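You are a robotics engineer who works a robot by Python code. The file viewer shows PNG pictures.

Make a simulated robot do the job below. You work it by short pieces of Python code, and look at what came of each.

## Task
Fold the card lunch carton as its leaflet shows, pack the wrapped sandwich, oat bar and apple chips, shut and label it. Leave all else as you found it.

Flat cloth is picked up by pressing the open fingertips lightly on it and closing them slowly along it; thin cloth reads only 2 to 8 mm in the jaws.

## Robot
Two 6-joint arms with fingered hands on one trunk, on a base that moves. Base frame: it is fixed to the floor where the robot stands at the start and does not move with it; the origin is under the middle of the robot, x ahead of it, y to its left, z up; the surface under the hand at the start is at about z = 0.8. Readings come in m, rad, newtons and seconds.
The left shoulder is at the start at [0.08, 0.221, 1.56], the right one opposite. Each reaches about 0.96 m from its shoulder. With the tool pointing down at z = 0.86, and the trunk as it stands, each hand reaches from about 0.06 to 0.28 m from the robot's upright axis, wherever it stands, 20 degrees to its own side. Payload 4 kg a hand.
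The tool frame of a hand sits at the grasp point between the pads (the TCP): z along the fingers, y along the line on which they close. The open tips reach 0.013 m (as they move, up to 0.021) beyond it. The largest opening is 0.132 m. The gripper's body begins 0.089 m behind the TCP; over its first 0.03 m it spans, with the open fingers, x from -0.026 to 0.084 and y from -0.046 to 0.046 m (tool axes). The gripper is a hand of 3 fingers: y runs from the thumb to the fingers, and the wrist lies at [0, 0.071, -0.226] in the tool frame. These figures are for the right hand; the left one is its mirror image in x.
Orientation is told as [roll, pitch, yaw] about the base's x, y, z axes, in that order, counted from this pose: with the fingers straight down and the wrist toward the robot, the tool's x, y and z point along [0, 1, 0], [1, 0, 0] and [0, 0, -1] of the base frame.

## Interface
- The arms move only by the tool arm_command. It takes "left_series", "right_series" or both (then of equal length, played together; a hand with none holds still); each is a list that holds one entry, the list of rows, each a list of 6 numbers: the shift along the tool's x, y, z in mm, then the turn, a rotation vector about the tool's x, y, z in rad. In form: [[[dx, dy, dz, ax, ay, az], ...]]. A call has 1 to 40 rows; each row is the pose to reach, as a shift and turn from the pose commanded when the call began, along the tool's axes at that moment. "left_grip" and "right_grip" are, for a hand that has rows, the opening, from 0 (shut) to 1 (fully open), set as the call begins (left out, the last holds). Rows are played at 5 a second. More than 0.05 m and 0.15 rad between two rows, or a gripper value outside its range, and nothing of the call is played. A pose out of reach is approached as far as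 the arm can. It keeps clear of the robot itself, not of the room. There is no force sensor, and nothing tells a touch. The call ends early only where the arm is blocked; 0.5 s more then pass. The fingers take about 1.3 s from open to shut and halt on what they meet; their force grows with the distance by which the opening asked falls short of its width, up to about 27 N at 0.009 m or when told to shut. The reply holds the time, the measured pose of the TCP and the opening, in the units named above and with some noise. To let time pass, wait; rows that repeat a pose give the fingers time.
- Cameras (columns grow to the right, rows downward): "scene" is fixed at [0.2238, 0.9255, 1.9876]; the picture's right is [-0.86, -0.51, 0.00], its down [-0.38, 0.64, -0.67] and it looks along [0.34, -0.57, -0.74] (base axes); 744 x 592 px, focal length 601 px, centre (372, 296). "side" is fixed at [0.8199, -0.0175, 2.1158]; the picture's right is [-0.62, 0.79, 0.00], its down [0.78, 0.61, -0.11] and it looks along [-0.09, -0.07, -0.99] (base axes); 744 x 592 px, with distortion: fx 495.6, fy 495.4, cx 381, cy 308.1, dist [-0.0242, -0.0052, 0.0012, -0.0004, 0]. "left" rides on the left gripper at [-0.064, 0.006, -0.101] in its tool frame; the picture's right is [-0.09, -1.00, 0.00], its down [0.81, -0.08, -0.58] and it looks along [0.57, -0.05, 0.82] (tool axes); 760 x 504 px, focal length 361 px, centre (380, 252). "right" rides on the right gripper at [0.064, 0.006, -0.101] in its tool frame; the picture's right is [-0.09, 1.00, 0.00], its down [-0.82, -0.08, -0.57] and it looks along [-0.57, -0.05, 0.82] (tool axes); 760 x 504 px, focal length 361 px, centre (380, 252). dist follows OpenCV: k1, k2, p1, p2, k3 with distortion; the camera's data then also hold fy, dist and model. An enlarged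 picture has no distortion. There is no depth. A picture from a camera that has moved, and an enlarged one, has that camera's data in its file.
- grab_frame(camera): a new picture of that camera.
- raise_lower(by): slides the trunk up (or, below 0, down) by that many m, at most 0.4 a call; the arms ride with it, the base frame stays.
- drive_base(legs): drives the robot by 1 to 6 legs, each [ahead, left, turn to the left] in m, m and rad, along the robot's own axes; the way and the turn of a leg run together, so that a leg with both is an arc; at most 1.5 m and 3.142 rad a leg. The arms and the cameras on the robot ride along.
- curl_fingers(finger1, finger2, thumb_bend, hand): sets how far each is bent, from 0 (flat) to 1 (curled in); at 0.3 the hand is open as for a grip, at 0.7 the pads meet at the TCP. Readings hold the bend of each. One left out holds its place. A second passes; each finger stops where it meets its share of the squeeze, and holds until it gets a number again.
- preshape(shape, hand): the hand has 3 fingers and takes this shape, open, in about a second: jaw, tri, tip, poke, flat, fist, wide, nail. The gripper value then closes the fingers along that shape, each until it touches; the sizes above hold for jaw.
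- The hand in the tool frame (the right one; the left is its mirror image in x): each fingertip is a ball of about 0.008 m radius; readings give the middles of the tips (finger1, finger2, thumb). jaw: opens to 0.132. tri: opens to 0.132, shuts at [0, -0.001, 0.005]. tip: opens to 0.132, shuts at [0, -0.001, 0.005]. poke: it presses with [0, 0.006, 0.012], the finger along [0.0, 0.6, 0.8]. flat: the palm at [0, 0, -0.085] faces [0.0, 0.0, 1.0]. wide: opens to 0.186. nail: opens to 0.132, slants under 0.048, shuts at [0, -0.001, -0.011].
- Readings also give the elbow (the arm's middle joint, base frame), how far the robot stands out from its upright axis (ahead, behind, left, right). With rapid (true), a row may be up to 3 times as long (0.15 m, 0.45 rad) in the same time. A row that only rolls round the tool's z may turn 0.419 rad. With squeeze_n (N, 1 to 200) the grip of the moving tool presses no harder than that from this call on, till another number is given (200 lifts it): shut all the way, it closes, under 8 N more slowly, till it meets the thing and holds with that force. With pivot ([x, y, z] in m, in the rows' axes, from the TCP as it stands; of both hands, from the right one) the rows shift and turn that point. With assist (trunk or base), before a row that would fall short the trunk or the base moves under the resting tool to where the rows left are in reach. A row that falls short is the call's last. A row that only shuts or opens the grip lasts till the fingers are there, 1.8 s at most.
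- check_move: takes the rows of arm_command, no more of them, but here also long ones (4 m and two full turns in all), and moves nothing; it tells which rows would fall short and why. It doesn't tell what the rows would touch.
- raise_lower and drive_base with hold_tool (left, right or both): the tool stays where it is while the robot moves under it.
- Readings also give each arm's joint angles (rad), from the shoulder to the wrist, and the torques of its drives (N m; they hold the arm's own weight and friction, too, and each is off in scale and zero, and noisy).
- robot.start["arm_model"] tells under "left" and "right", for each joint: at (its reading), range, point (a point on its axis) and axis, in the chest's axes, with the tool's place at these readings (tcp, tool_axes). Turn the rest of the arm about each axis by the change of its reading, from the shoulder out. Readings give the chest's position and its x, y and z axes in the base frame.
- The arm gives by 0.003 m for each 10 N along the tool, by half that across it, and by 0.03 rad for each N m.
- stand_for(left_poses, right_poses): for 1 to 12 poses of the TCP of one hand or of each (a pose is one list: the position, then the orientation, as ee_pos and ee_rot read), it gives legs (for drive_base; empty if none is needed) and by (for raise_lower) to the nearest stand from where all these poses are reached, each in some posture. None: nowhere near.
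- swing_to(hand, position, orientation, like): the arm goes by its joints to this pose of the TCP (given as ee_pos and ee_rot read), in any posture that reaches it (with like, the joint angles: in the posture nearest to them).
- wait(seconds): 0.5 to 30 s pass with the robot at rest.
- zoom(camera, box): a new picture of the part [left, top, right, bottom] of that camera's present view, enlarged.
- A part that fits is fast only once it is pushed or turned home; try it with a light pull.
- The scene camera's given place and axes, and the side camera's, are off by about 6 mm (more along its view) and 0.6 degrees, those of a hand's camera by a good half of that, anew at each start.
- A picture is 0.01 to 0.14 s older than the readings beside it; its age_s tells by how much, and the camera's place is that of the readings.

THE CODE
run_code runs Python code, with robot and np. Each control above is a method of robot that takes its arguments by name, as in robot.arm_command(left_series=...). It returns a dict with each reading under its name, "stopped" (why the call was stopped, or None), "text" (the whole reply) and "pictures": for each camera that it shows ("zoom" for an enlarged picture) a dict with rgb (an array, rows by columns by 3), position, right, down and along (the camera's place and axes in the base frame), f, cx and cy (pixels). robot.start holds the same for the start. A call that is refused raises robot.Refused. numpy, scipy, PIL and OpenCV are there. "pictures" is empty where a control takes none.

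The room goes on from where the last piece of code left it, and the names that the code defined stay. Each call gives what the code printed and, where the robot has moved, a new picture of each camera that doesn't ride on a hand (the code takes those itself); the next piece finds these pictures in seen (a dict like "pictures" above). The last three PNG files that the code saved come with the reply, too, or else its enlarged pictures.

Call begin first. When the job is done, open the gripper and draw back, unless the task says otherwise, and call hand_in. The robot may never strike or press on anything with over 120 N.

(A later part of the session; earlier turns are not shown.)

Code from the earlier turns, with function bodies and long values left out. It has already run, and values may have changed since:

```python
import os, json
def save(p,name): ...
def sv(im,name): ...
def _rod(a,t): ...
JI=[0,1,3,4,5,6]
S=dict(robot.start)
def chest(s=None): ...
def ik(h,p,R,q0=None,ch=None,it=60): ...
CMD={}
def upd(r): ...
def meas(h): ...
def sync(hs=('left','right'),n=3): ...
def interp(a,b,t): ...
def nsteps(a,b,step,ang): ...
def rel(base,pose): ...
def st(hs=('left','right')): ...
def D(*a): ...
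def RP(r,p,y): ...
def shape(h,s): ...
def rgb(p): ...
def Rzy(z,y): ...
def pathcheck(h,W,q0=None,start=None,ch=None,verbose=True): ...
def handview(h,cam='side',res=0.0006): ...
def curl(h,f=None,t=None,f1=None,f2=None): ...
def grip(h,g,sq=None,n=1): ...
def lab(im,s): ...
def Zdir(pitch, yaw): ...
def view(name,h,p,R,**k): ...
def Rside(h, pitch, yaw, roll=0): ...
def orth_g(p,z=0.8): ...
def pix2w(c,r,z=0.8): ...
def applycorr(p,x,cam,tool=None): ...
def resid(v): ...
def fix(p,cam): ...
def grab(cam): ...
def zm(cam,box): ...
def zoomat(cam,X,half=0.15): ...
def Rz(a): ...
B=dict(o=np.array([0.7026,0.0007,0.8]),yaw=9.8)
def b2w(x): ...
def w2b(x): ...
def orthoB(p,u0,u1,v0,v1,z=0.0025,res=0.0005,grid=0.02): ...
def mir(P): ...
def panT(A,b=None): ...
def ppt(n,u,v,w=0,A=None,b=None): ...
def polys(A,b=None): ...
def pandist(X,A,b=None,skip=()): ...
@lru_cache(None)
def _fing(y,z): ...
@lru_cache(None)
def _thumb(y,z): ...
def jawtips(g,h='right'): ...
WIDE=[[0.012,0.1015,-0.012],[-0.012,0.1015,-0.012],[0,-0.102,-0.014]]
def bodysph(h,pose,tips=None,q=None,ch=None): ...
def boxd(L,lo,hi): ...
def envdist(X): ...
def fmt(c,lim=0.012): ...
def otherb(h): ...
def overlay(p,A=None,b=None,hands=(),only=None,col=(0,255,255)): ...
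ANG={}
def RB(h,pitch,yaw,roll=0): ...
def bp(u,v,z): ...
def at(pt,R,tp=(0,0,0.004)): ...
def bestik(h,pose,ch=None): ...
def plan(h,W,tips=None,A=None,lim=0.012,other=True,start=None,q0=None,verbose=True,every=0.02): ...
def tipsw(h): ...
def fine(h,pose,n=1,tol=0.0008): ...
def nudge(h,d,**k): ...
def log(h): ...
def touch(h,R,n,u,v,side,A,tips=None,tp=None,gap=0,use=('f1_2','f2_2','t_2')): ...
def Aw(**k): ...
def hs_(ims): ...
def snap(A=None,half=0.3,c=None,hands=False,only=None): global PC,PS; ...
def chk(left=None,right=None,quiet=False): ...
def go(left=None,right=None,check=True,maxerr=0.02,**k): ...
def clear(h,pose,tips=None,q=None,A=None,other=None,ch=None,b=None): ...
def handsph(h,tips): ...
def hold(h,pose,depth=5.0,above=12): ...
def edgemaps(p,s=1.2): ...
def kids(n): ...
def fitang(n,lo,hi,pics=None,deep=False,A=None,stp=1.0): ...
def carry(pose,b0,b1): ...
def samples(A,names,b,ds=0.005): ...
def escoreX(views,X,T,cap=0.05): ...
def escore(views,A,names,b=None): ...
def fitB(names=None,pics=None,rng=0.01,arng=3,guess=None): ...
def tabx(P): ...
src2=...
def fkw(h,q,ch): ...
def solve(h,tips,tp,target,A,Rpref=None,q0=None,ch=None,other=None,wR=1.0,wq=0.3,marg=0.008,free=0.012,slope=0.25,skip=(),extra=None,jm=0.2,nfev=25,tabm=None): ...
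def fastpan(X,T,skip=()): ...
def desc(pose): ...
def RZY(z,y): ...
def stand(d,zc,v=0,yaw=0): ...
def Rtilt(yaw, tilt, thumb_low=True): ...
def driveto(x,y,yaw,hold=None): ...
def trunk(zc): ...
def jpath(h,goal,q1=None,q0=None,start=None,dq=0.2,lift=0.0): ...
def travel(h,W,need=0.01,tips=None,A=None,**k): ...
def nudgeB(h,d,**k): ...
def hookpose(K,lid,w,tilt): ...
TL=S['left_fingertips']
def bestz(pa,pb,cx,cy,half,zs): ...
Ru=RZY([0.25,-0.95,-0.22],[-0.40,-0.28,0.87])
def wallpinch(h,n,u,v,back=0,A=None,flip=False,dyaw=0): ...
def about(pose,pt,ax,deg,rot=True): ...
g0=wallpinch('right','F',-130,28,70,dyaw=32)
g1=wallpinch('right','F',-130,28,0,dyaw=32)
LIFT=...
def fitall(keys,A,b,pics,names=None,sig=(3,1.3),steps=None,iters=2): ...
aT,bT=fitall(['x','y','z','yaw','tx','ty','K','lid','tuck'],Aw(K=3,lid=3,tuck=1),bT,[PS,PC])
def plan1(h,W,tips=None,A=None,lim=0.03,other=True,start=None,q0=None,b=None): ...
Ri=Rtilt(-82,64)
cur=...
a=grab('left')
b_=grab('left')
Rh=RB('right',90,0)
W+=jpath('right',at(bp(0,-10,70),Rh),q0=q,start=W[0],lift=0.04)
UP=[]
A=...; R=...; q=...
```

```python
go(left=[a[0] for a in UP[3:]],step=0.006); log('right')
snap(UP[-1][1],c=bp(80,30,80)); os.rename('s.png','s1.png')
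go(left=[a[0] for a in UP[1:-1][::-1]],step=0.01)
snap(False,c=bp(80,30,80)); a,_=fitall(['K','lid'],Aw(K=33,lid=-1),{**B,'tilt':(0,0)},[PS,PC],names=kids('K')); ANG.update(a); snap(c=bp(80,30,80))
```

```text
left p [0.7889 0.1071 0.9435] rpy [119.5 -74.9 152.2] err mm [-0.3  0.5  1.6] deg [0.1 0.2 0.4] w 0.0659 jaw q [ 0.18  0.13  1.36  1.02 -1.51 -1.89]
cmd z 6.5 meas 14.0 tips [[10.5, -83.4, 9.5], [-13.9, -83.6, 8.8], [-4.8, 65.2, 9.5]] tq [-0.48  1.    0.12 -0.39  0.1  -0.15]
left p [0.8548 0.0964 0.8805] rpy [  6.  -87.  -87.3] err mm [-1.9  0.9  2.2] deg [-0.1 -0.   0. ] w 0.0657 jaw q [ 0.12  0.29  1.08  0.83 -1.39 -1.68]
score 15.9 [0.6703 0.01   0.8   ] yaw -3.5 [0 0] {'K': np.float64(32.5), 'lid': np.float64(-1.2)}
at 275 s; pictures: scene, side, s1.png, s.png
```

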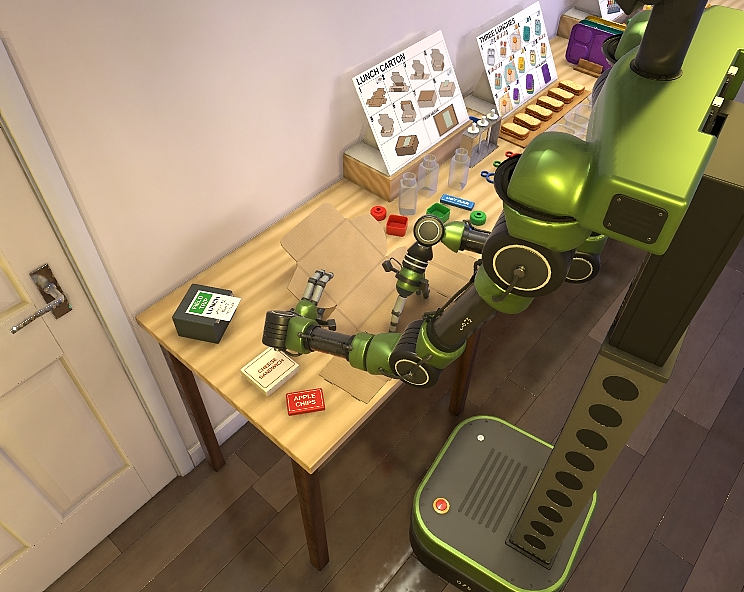

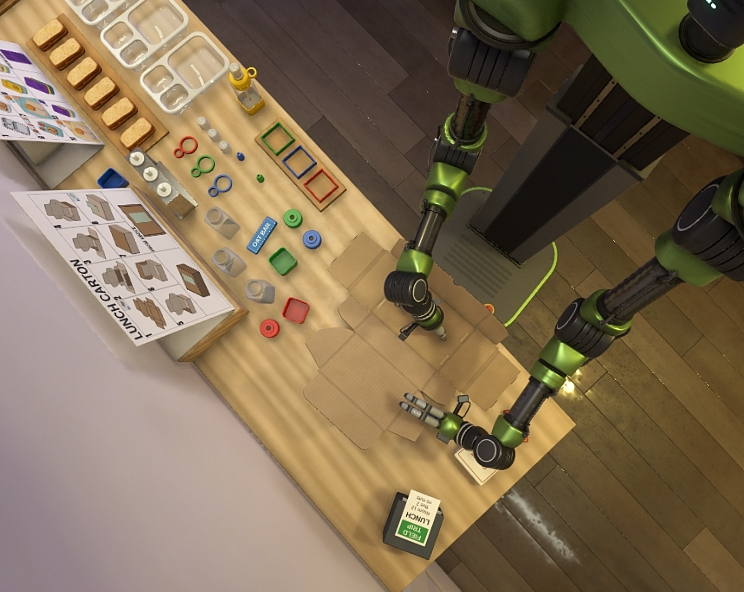

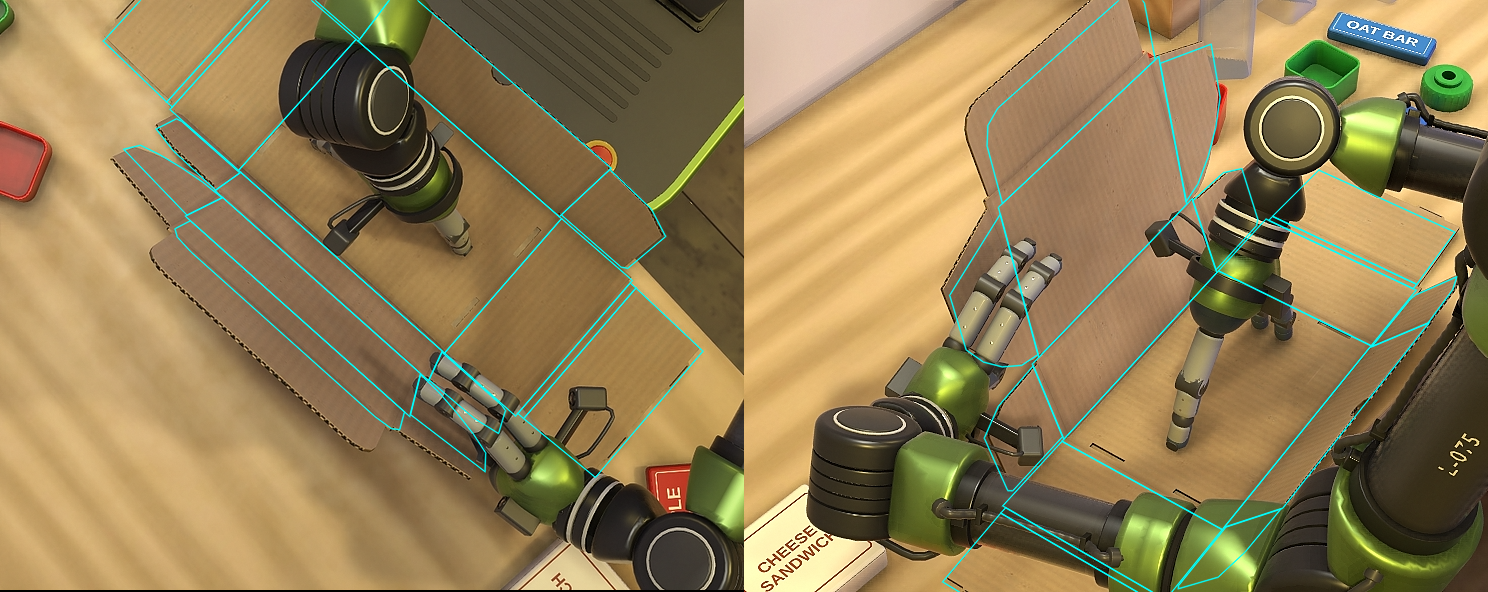

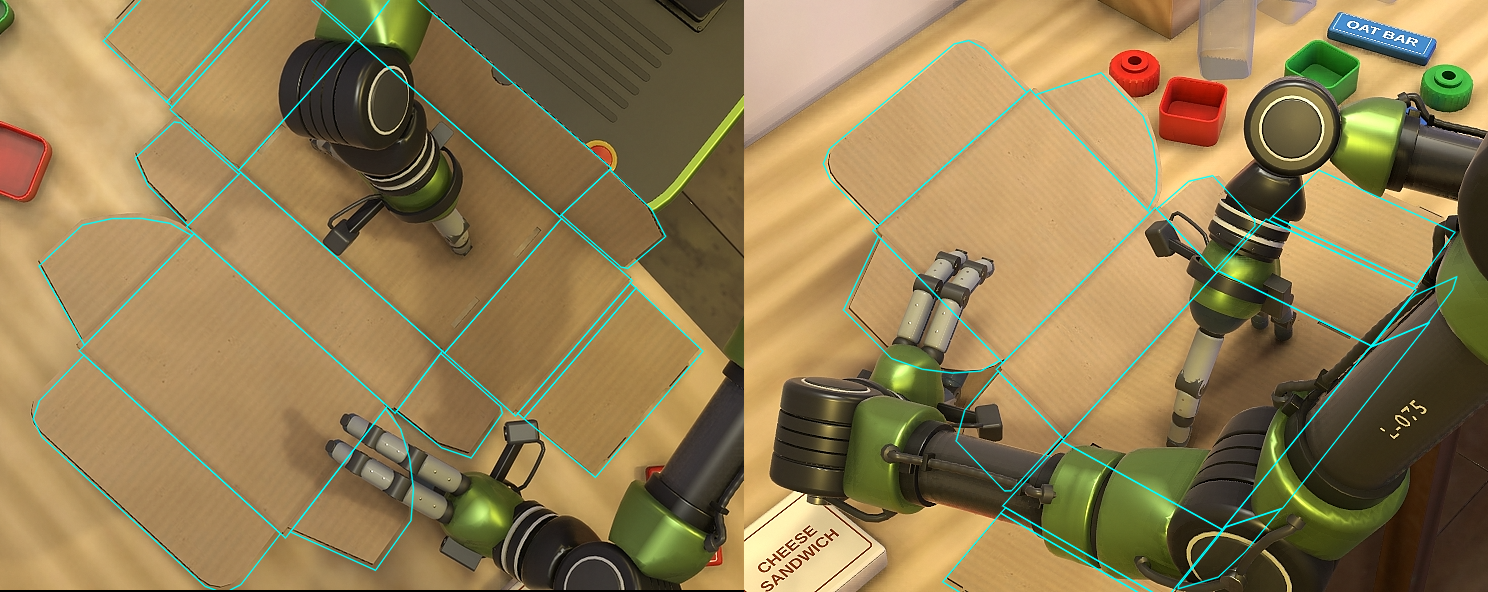

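```python
AO=Aw(K=127,lid=5); res=[]
for tips,nm in[(jawtips(1.0),'jaw'),(WIDE,'wide')]:
  for (yaw,pitch) in[(0,60),(-20,60),(20,50)]:
    for (tu,tv) in[(-10,-104)]:
      def ex(pose):
        w=w2b(np.array(tips[1])@pose[1].T+pose[0]); return [(w[2]-0.010)*1000, max(0,-0.05-w[0])*300,max(0,-0.27-w[1])*300]
      pose,q,c=solve('right',tips,tips[2],bp(tu,tv,10),AO,RB('right',pitch,yaw),[0.0,-0.3,0,2.0,0.5,-1.2,1.5],skip=('base','SR','table','iR','pR'),extra=ex,marg=0.012,wq=0.05)
      print(nm,yaw,pitch,tu,tv,'cost %.2f'%c,desc(pose),np.round(w2b(np.array(tips)@pose[1].T+pose[0])*1000).tolist(),np.round(q[JI],1),fmt(clear('right',pose,tips,q,AO),0.025)); res.append((pose,q,tips))
```

```text
jaw 0 60 -10 -104 cost 0.33 p[  36 -163   17] z[ 0.59  0.44 -0.67] y[ 0.64 -0.76  0.06] [[93.0, -211.0, 28.0], [81.0, -223.0, 10.0], [-10.0, -104.0, 10.0]] [ 0.4 -0.2  1.7  0.9 -1.8  0.2] base:-1(t_2) table:1(t_2) iR:3(f2_2) SR:7(t_2) wR:12(cam) pR:13(f2_2) eKR:22(f1_0)
jaw -20 60 -10 -104 cost 1.37 p[  32 -165   17] z[ 0.61  0.41 -0.68] y[ 0.6  -0.8   0.06] [[86.0, -217.0, 27.0], [74.0, -228.0, 10.0], [-10.0, -104.0, 10.0]] [ 0.4 -0.3  1.7  0.9 -1.8  0.2] base:-1(t_2) iR:-1(f2_2) table:1(t_2) SR:7(t_2) wR:9(cam) pR:16(f2_2) eKR:23(f1_1)
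jaw 20 50 -10 -104 cost 0.10 p[  36 -162   17] z[ 0.59  0.44 -0.67] y[ 0.65 -0.76  0.06] [[93.0, -211.0, 28.0], [81.0, -223.0, 10.0], [-10.0, -104.0, 10.0]] [ 0.4 -0.2  1.7  0.9 -1.8  0.2] base:-1(t_2) table:1(t_2) iR:3(f2_2) SR:7(t_2) wR:12(cam) pR:13(f2_2) eKR:22(f1_0)
wide 0 60 -10 -104 cost 49.46 p[ -23 -206    1] z[ 0.42 -0.11 -0.9 ] y[-0.18 -0.98  0.03] [[-36.0, -306.0, 20.0], [-57.0, -302.0, 9.0], [-10.0, -104.0, 10.0]] [ 0.3 -0.5  2.   0.7 -1.2  1.2] base:-1(t_2) table:1(f2_2) SR:7(t_2) wR:10(cam) iR:12(f2_2)
wide -20 60 -10 -104 cost 49.46 p[ -23 -206    1] z[ 0.42 -0.11 -0.9 ] y[-0.18 -0.98  0.03] [[-36.0, -306.0, 20.0], [-57.0, -302.0, 9.0], [-10.0, -104.0, 10.0]] [ 0.3 -0.5  2.   0.7 -1.2  1.2] base:-1(t_2) table:1(f2_2) SR:7(t_2) wR:10(cam) iR:12(f2_2)
wide 20 50 -10 -104 cost 0.05 p[  60 -179    5] z[ 0.57  0.39 -0.72] y[ 0.61 -0.79  0.05] [[122.0, -259.0, 26.0], [108.0, -270.0, 10.0], [-10.0, -104.0, 10.0]] [ 0.4 -0.1  1.6  0.9 -1.8  0.3] base:-1(t_2) table:2(t_2) SR:5(t_2) wR:12(palm) iR:18(f2_1)
at 275 s; pictures: none, as the robot has not moved
```

```python
tips=jawtips(1.0)
def ex(pose):
    w=w2b(np.array(tips[1])@pose[1].T+pose[0]); return [(w[2]-0.010)*1000, max(0,w[0]-0.055)*500]
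HR,qH,c=solve('right',tips,tips[2],bp(-14,-106,10.3),AO,res[0][0][1],res[0][1],skip=('base','SR','table','iR','pR'),extra=ex,marg=0.012,wq=0.05)
print('cost %.2f'%c,desc(HR),np.round(w2b(np.array(tips)@HR[1].T+HR[0])*1000).tolist(),np.round(qH[JI],1),fmt(clear('right',HR,tips,qH,AO),0.025))
obR=bodysph('right',HR,tips,qH)
UP2=[]; R=UP[-1][0][1]; q=ik('left',*UP[-1][0])[0]
for K in(78,88,98,108,118,124,128):
    A=Aw(K=K,lid=5); tg=ppt('lid',186,94,-10.5,A)
    pose,q,c=solve('left',TL,TL[2],tg,A,R,q,marg=0.014,slope=0.12,wR=1,wq=0.5,other=obR); R=pose[1]
    print(K,'cost %.2f'%c,desc(pose),np.round(q[JI],1),fmt(clear('left',pose,TL,q,A,obR),0.025)); UP2.append((pose,A))
```

```text
cost 3.76 p[  22 -171   17] z[ 0.59  0.32 -0.74] y[ 0.52 -0.85  0.05] [[71.0, -228.0, 25.0], [56.0, -238.0, 9.0], [-14.0, -106.0, 10.0]] [ 0.4 -0.3  1.8  0.9 -1.7  0.4] iR:-1(f2_2) base:-1(t_2) table:1(f2_2) SR:6(t_2) wR:8(cam) pR:24(f1_2)
78 cost 0.01 p[ 91 102 145] z[ 0.05 -0.99  0.15] y[-0.38  0.12  0.92] [ 0.2  0.1  1.4  1.1 -1.5 -2. ] lid:1(t_2) wL:2(t_2) eKL:8(t_0) K:13(t_1)
88 cost 0.02 p[ 66 103 146] z[ 0.02 -0.98  0.17] y[-0.53  0.14  0.84] [ 0.2  0.   1.5  1.2 -1.4 -2.2] lid:1(t_2) wL:2(t_2) eKL:7(t_0) K:13(t_1)
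98 cost 0.02 p[ 41 103 141] z[-0.01 -0.98  0.19] y[-0.66  0.15  0.73] [ 0.2 -0.1  1.5  1.3 -1.4 -2.4] lid:1(t_2) wL:2(t_2) eKL:7(t_0) K:12(t_1)
108 cost 0.02 p[ 17 104 133] z[-0.05 -0.98  0.19] y[-0.78  0.16  0.61] [ 0.3 -0.1  1.5  1.4 -1.3 -2.6] lid:1(t_2) wL:2(t_2) eKL:6(t_0) K:12(t_1)
118 cost 0.48 p[ -5 101 122] z[-0.04 -0.99  0.14] y[-0.87  0.1   0.48] [ 0.3 -0.2  1.5  1.4 -1.3 -2.8] lid:1(t_2) wL:1(t_2) eKL:7(t_0) K:13(t_1)
124 cost 6.25 p[-17 101 113] z[-0.04 -0.99  0.14] y[-0.91  0.09  0.41] [ 0.3 -0.2  1.5  1.5 -1.3 -3. ] lid:1(t_2) wL:1(t_2) eKL:7(t_0) K:13(t_1) iL:15(cam) table:17(cam) pL:17(cam) SL:20(cam)
128 cost 20.16 p[-24  99 108] z[-0.   -0.99  0.11] y[-0.92  0.05  0.39] [ 0.3 -0.2  1.5  1.5 -1.2 -3. ] lid:1(t_2) wL:1(t_2) eKL:8(t_0) iL:12(cam) K:14(t_1) table:14(cam) pL:15(cam) SL:18(cam) eFL:24(cam)
at 275 s; pictures: none, as the robot has not moved
```

```python
nudge('right',[0,0,16],quiet=True); sync('right',1)
up=(HR[0]+[0,0,0.04],HR[1])
W=[(CMD['right'][0]+[0,0,0.04],CMD['right'][1])]
e,c,q=plan1('right',W); W+=jpath('right',up,q1=ik('right',*up,qH)[0],q0=q,start=W[0],lift=0.04)
travel('right',W,need=0.006)
hold('right',HR,depth=9,above=14)
snap(False,c=bp(60,0,60)); fitB(['base','F','eFL','eFR','SL','SR','iL','iR','K','lid'],rng=0.005,arng=1)
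UP=[]; R=CMD['left'][1]; q=S['left_joint angles']; obR=otherb('left')
for K in(30,42,54,66,78,88,98,108):
    A=Aw(K=K,lid=5 if K>50 else 0); tg=ppt('lid',186,94,-10.5,A)
    pose,q,c=solve('left',TL,TL[2],tg,A,R,q,marg=0.014,slope=0.12,wR=1,wq=0.5,other=obR); R=pose[1]
    print(K,'cost %.2f'%c,desc(pose),np.round(q[JI],1),fmt(clear('left',pose,TL,q,A,obR),0.025)); UP.append((pose,A))
go(left=[a[0] for a in UP[:5]],step=0.006); log('right')
snap(UP[4][1],c=bp(60,0,80))
```

```text
r e0 m0.46 dq0.03 [-0.3 -0.1  1.9  0.7 -1.5  2. ] base:15(f2_2) table:17(f2_2)
r e0 m0.21 dq0.11 [ 0.4 -0.3  1.9  0.9 -1.8  0.5] base:15(f2_2) table:17(f2_2)
right p [ 0.6808 -0.1624  0.8595] rpy [ 41.8  -2.9 -62.3] err mm [-1.2 -0.5  2.5] deg [-0.2  0.1 -0.1] w 0.1315 jaw q [ 0.44 -0.32  1.95  0.92 -1.81  0.48]
right p [ 0.6823 -0.1619  0.8315] rpy [ 42.2  -2.4 -61.8] err mm [0.3 0.  0.5] deg [ 0.5 -0.   0.4] w 0.1315 jaw q [ 0.44 -0.3   1.86  0.92 -1.77  0.41]
cmd z 8.0 meas 18.7 tips [[72.4, -227.6, 27.0], [57.0, -238.1, 10.9], [-13.6, -106.3, 11.9]] tq [ 1.11 -2.94 -2.25 -3.25 -0.09  1.29]
B [670.2   8.5  -3.8] score 27.8
30 cost 0.04 p[175  97  89] z[ 0.23 -0.97 -0.01] y[-0.01 -0.01  1.  ] [ 0.1  0.3  1.1  0.9 -1.4 -1.7] lid:1(t_2) wL:2(t_2) eKL:7(t_0) K:15(t_1) table:21(t_0)
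42 cost 0.02 p[161  98 109] z[ 0.22 -0.98  0.04] y[-0.08  0.03  1.  ] [ 0.1  0.2  1.2  0.9 -1.4 -1.7] lid:1(t_2) wL:2(t_2) eKL:7(t_0) K:14(t_1)
54 cost 0.01 p[142 101 127] z[ 0.14 -0.98  0.11] y[-0.11  0.09  0.99] [ 0.2  0.2  1.2  1.  -1.5 -1.8] lid:1(t_2) wL:2(t_2) eKL:8(t_0) K:13(t_1)
66 cost 0.01 p[121 102 139] z[ 0.08 -0.99  0.14] y[-0.18  0.13  0.98] [ 0.2  0.2  1.3  1.  -1.5 -1.9] lid:1(t_2) wL:2(t_2) eKL:8(t_0) K:13(t_1)
78 cost 0.03 p[ 91 104 145] z[ 0.05 -0.98  0.19] y[-0.37  0.16  0.92] [ 0.2  0.1  1.4  1.1 -1.5 -2.1] lid:1(t_2) wL:2(t_2) eKL:6(t_0) K:12(t_1)
88 cost 0.02 p[ 66 104 146] z[ 0.02 -0.98  0.2 ] y[-0.52  0.16  0.84] [ 0.2  0.   1.4  1.2 -1.4 -2.2] lid:1(t_2) wL:2(t_2) eKL:6(t_0) K:12(t_1)
98 cost 0.02 p[ 41 104 141] z[-0.01 -0.98  0.2 ] y[-0.66  0.16  0.73] [ 0.2 -0.   1.5  1.3 -1.4 -2.4] lid:1(t_2) wL:2(t_2) eKL:6(t_0) K:12(t_1)
108 cost 0.02 p[ 17 104 133] z[-0.05 -0.98  0.19] y[-0.78  0.16  0.61] [ 0.3 -0.1  1.5  1.4 -1.3 -2.6] lid:1(t_2) wL:2(t_2) eKL:6(t_0) K:12(t_1)
left p [0.7665 0.1065 0.9463] rpy [118.1 -66.6 153.6] err mm [-1.5  0.5  1.1] deg [0.2 0.2 0.4] w 0.066 jaw q [ 0.2   0.07  1.4   1.11 -1.46 -2.03]
cmd z 8.0 meas 18.5 tips [[73.9, -225.7, 26.6], [58.4, -237.0, 11.1], [-13.0, -105.1, 11.9]] tq [ 0.46 -2.98 -1.1  -3.34  0.17  1.27]
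at 290 s; pictures: scene, side, s.png
```

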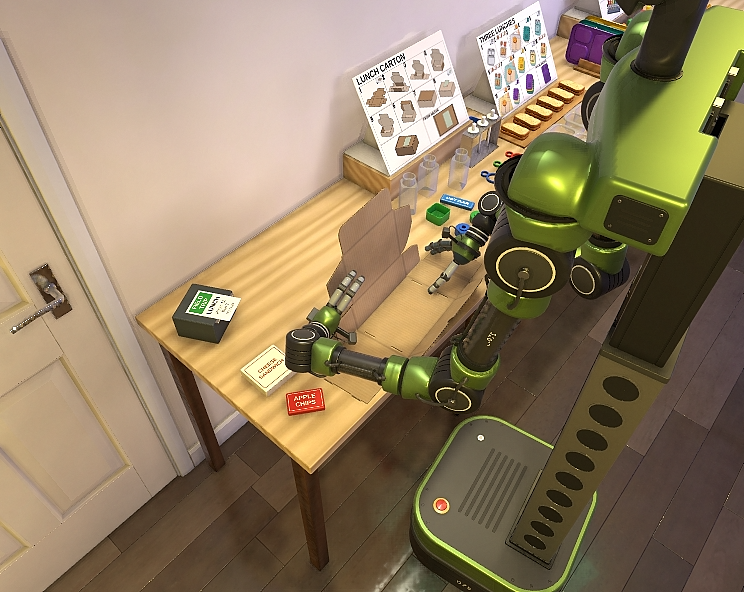

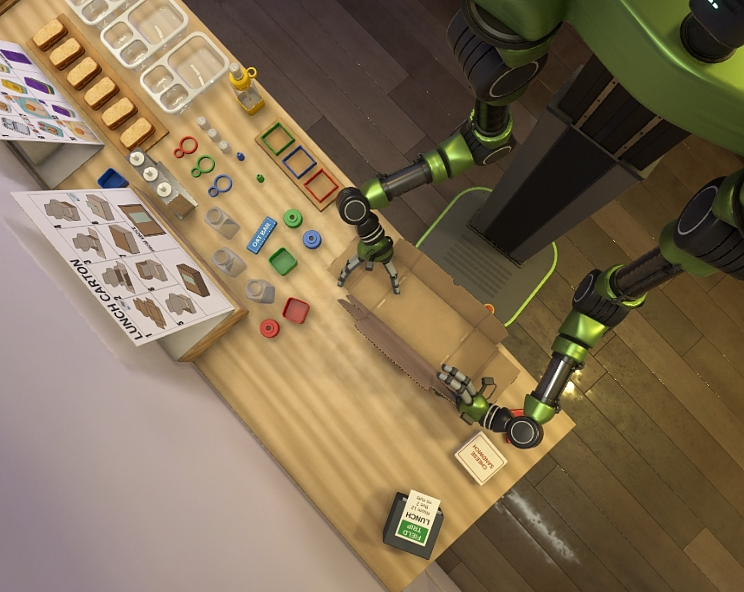

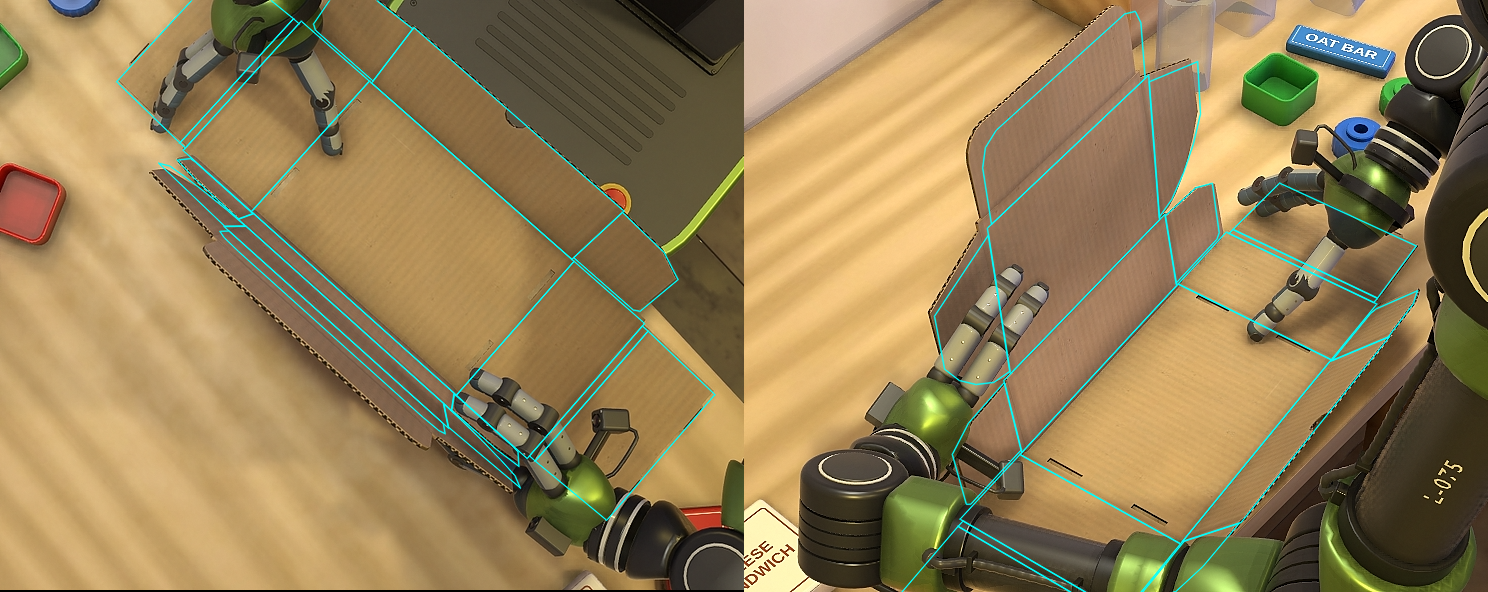

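```python
for K in(114,120):
    A=Aw(K=K,lid=3); tg=ppt('lid',186,94,-10.5,A)
    pose,q,c=solve('left',TL,TL[2],tg,A,R,q,marg=0.012,slope=0.12,wR=1,wq=0.5,other=obR); R=pose[1]
    print(K,'cost %.2f'%c,desc(pose),np.round(q[JI],1),fmt(clear('left',pose,TL,q,A,obR),0.025)); UP.append((pose,A))
go(left=[a[0] for a in UP[5:]],step=0.006); log('right')
snap(False,c=bp(30,0,80)); a,_=fitall(['K','lid'],UP[-1][1],{**B,'tilt':(0,0)},[PS,PC],names=kids('K')); snap(a,c=bp(30,0,80)); os.rename('s.png','s1.png')
go(left=[a[0] for a in UP[3:-1][::-1]],step=0.01)
snap(False,c=bp(60,0,80)); a,_=fitall(['K','lid'],Aw(K=82,lid=0),{**B,'tilt':(0,0)},[PS,PC],names=kids('K')); ANG.update(a); snap(c=bp(60,0,80))
```

```text
114 cost 0.00 p[  6 104 128] z[-0.06 -0.98  0.19] y[-0.82  0.16  0.56] [ 0.3 -0.1  1.5  1.4 -1.3 -2.7] lid:1(t_2) wL:2(t_2) eKL:6(t_0) K:12(t_1)
120 cost 0.40 p[ -7 101 120] z[-0.04 -0.99  0.13] y[-0.87  0.1   0.49] [ 0.3 -0.2  1.5  1.4 -1.3 -2.8] lid:1(t_2) wL:1(t_2) eKL:7(t_0) K:13(t_1)
left p [0.6688 0.1118 0.9236] rpy [ 98.4 -28.6 170.1] err mm [-0.9  1.8  3.2] deg [ 0.3 -0.5  0.1] w 0.0667 jaw q [ 0.28 -0.19  1.54  1.41 -1.28 -2.83]
cmd z 8.0 meas 18.5 tips [[73.9, -226.1, 26.7], [58.5, -237.3, 11.1], [-13.9, -104.5, 11.1]] tq [ 0.61 -3.12 -2.02 -3.1  -0.51  1.36]
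score 18.1 [0.6702 0.0085 0.8   ] yaw -3.8 [0 0] {'K': np.float64(119.2), 'lid': np.float64(-0.5)}
left p [0.7978 0.1028 0.9385] rpy [130.7 -77.4 141.2] err mm [ 0.5  0.  -0.9] deg [ 0.  -0.1  0.3] w 0.0656 jaw q [ 0.17  0.17  1.3   1.03 -1.52 -1.86]
score 14.8 [0.6702 0.0085 0.8   ] yaw -3.8 [0 0] {'K': np.float64(88.8), 'lid': np.float64(-2.3)}
at 299 s; pictures: scene, side, s1.png, s.png
```

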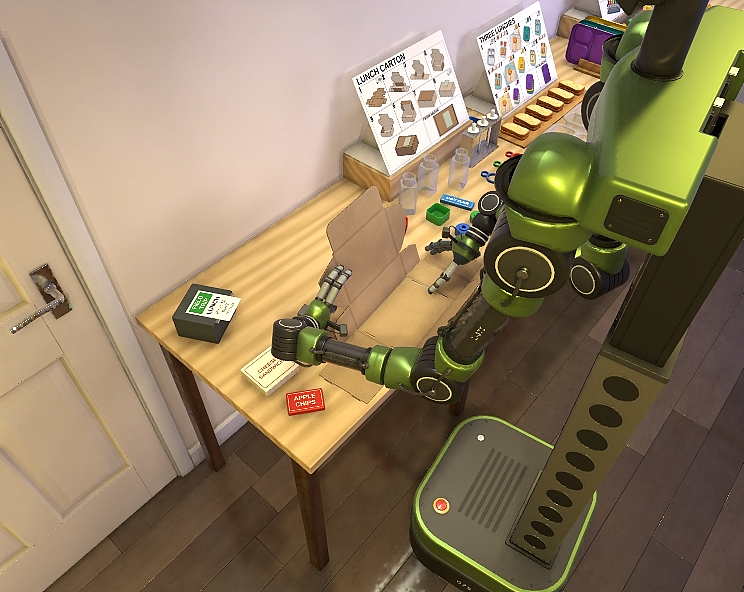

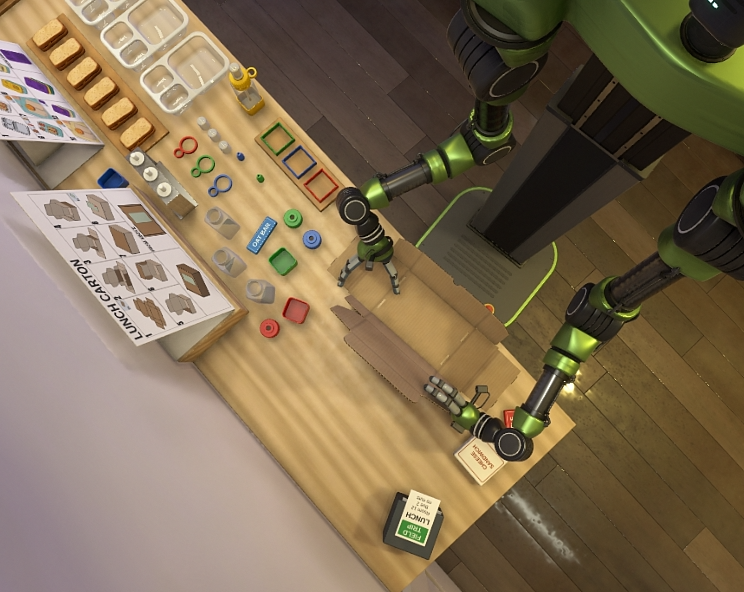

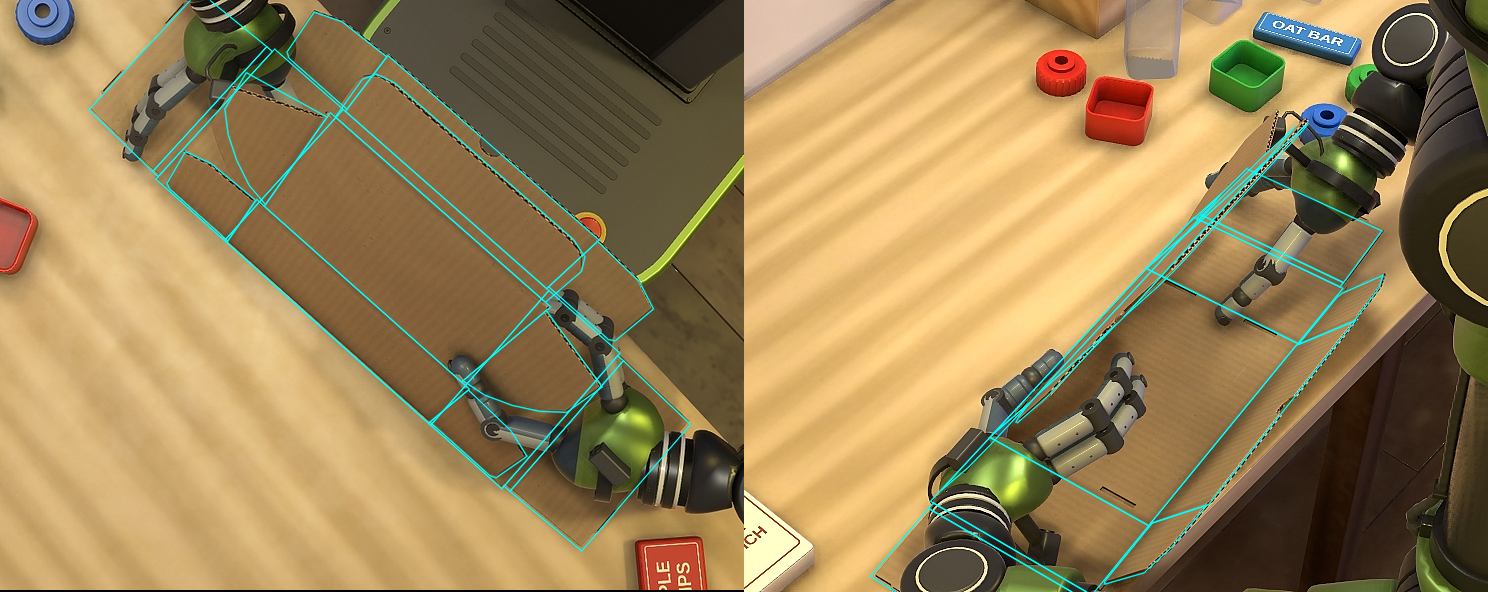

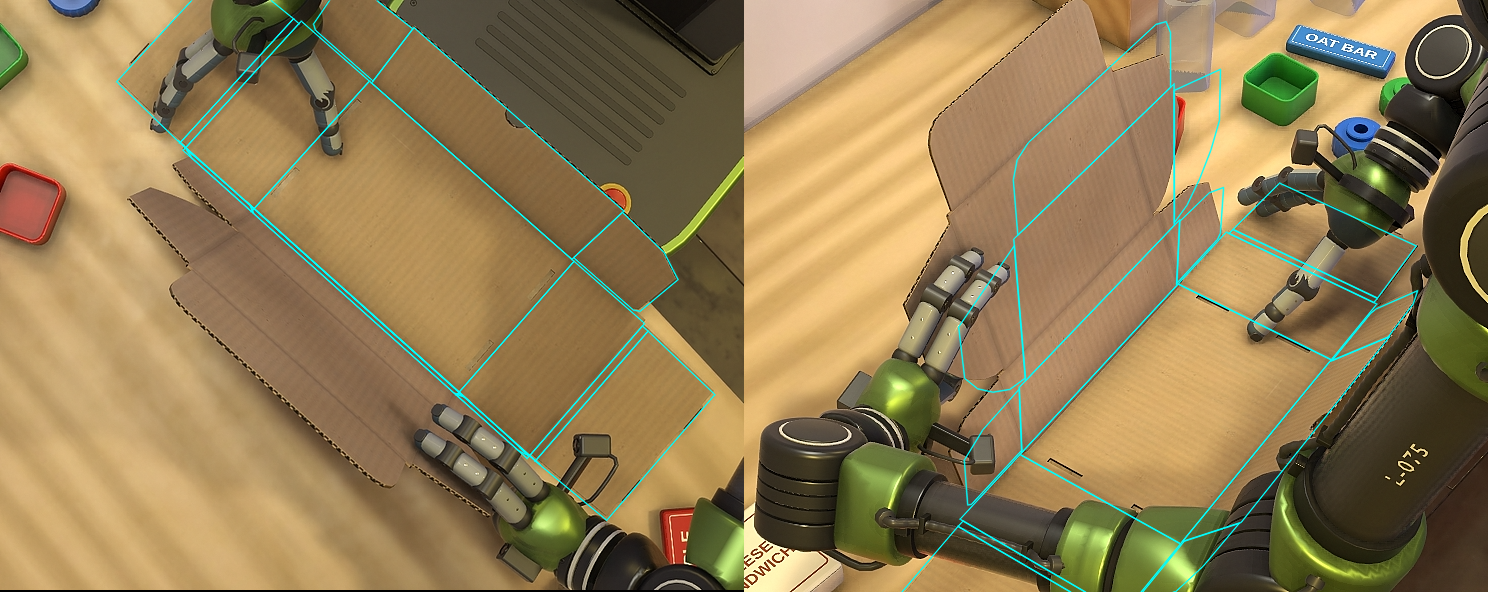

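```python
ANG['lid']=-1; ANG['K']=fitang('K',55,85,deep=True)
a,_=fitall(['K','lid','wR','wL','tuck'],ANG,{**B,'tilt':(0,0)},[PS,PC],names=kids('K'),sig=(1.5,)); ANG.update(a); snap(c=bp(60,0,80))
print(fmt(clear('left',meas('left'),None,None,ANG),0.03))
print(pandist(tipsw('left'),ANG)['lid'])
save(grab('left'),'a.png')
```

```text
K = 72.0 score 32.05 next 15.28
score 15.9 [0.6702 0.0085 0.8   ] yaw -3.8 [0 0] {'K': np.float64(71.2), 'lid': np.float64(0.2), 'wR': np.float64(-0.2), 'wL': np.float64(-0.9), 'tuck': np.float64(1.7)}
lid:2(f2_2) wL:3(f2_2) eKL:13(t_0) K:18(t_1)
[0.03136738 0.01047237 0.01765995]
at 299 s; pictures: s.png, a.png
```

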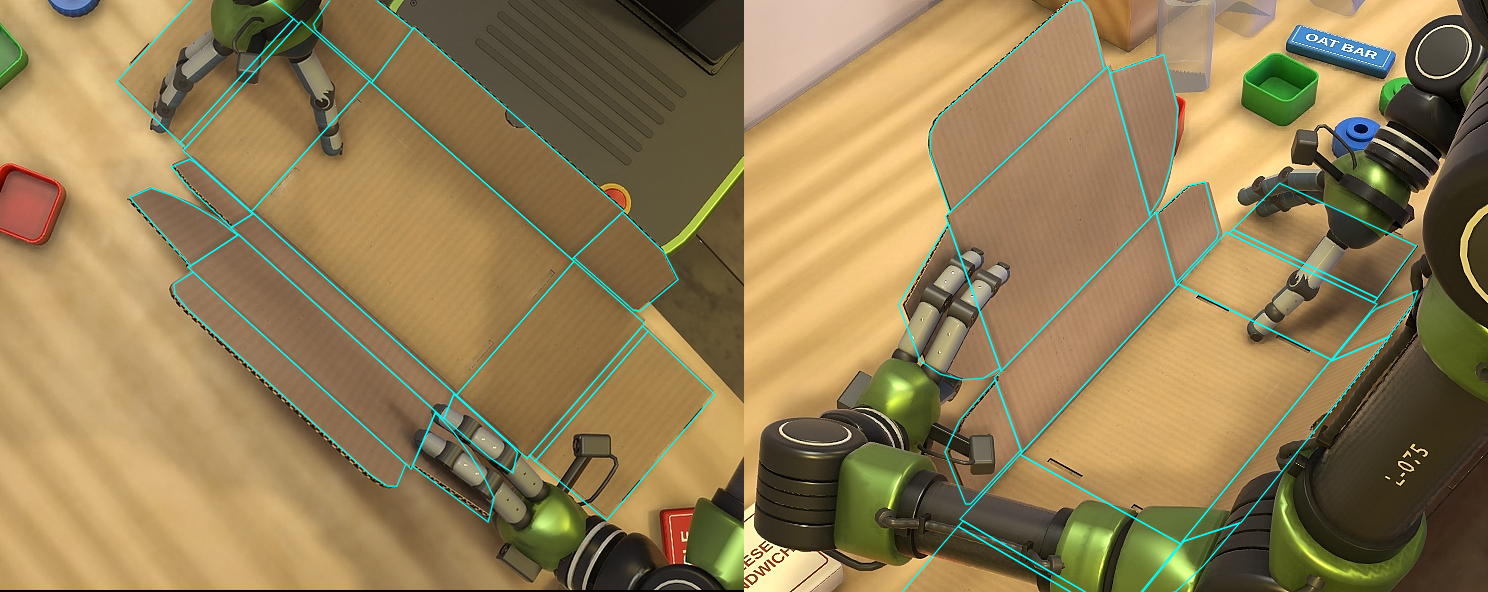

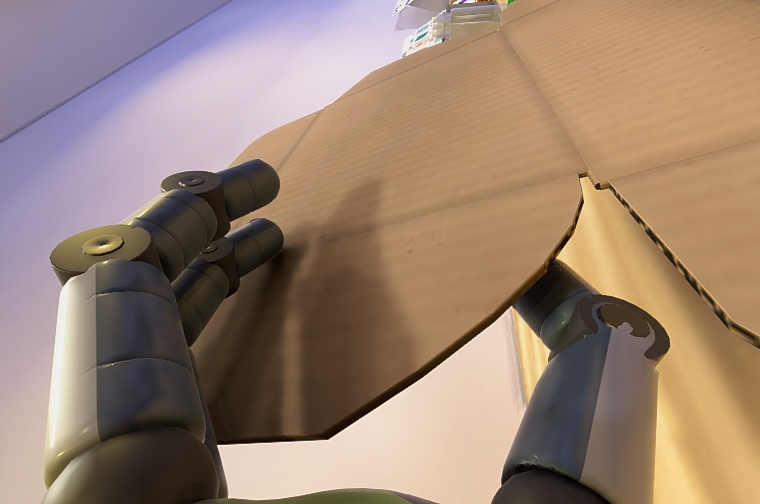

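```python
pp=(UP[5][0][0]+Rz(B['yaw'])@np.array([0.028,0.0,-0.002]),UP[5][0][1])
for K in(70,75,80,85,90): print(K,fmt(clear('left',pp,None,None,Aw(K=K)),0.03))
go(left=pp,step=0.008)
snap(False,c=bp(60,0,80)); ANG.update(lid=0,wR=0,wL=0,tuck=0); ANG['K']=fitang('K',60,100,deep=True); snap(c=bp(60,0,80))
print(fmt(clear('left',meas('left'),None,None,ANG),0.03))
```

```text
70 lid:-10(t_2) wL:-7(t_2) eKL:12(t_0) K:17(t_1)
75 lid:0(t_2) wL:3(t_2) eKL:15(t_0) K:20(t_1)
80 lid:10(t_2) wL:12(t_2) eKL:20(t_0) K:24(t_1)
85 lid:1(f2_2) wL:1(f2_2) eKL:24(t_0) K:30(t_1)
90 wL:-10(f2_0) lid:-3(f2_2) eKL:26(palm)
left p [0.7711 0.1072 0.9457] rpy [111.  -57.2 159.8] err mm [0.3 1.3 2.2] deg [0.2 0.3 0.3] w 0.0656 jaw q [ 0.2   0.08  1.36  1.18 -1.38 -2.22]
K = 74.0 score 35.14 next 20.72
lid:-2(t_2) wL:0(t_2) eKL:16(t_0) K:21(t_1)
at 301 s; pictures: scene, side, s.png
```

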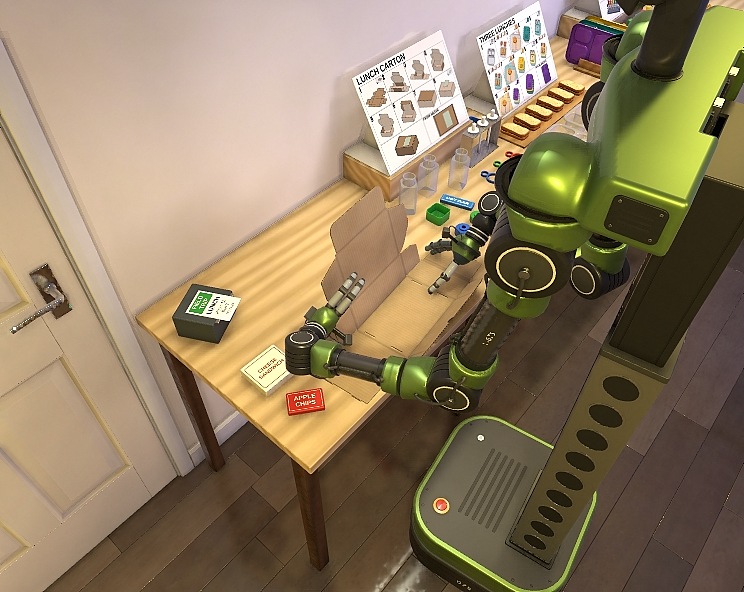

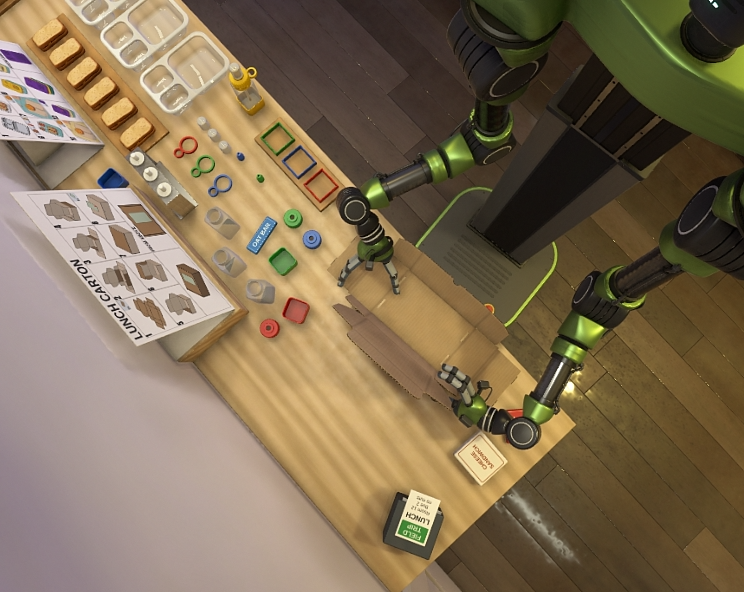

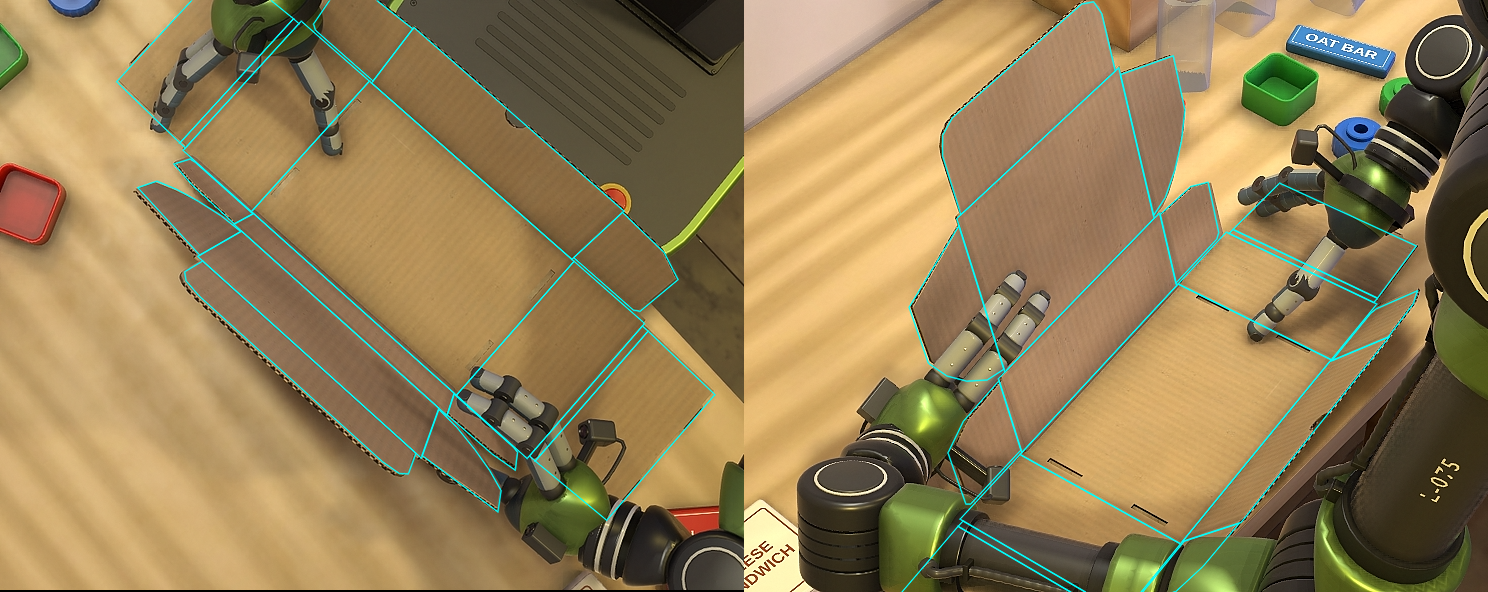

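```python
go(left=[a[0] for a in UP[5:]],step=0.01,quiet=True)
upd(robot.wait(seconds=25))
go(left=[a[0] for a in UP[5:-1][::-1]]+[pp],step=0.01,quiet=True)
out=(pp[0]+Rz(B['yaw'])@np.array([0.012,0.11,0.0]),pp[1])
plan1('left',out,A=Aw(K=76))
go(left=[(pp[0]+Rz(B['yaw'])@np.array([0.012,0.0,0.0]),pp[1]),out],step=0.015)
snap(False,c=bp(60,0,80)); ANG['K']=fitang('K',60,100,deep=True,stp=0.5)
upd(robot.wait(seconds=20)); snap(False,c=bp(60,0,80)); ANG['K']=fitang('K',60,100,deep=True,stp=0.5); snap(c=bp(60,0,80))
```

```text
l e0 m0.44 dq0.04 [ 0.4  0.2  1.1  1.2 -1.6 -2.4] lid:3(t_2) wL:4(t_2) eKL:18(t_0) K:24(t_2)
left p [0.7903 0.2173 0.9447] rpy [111.1 -56.9 159.7] err mm [0.3 2.5 1.2] deg [ 0.  -0.   0.2] w 0.0659 jaw q [ 0.43  0.23  1.17  1.16 -1.58 -2.35]
K = 80.5 score 36.78 next 23.20
K = 80.5 score 34.98 next 22.85
at 354 s; pictures: scene, side, s.png
```

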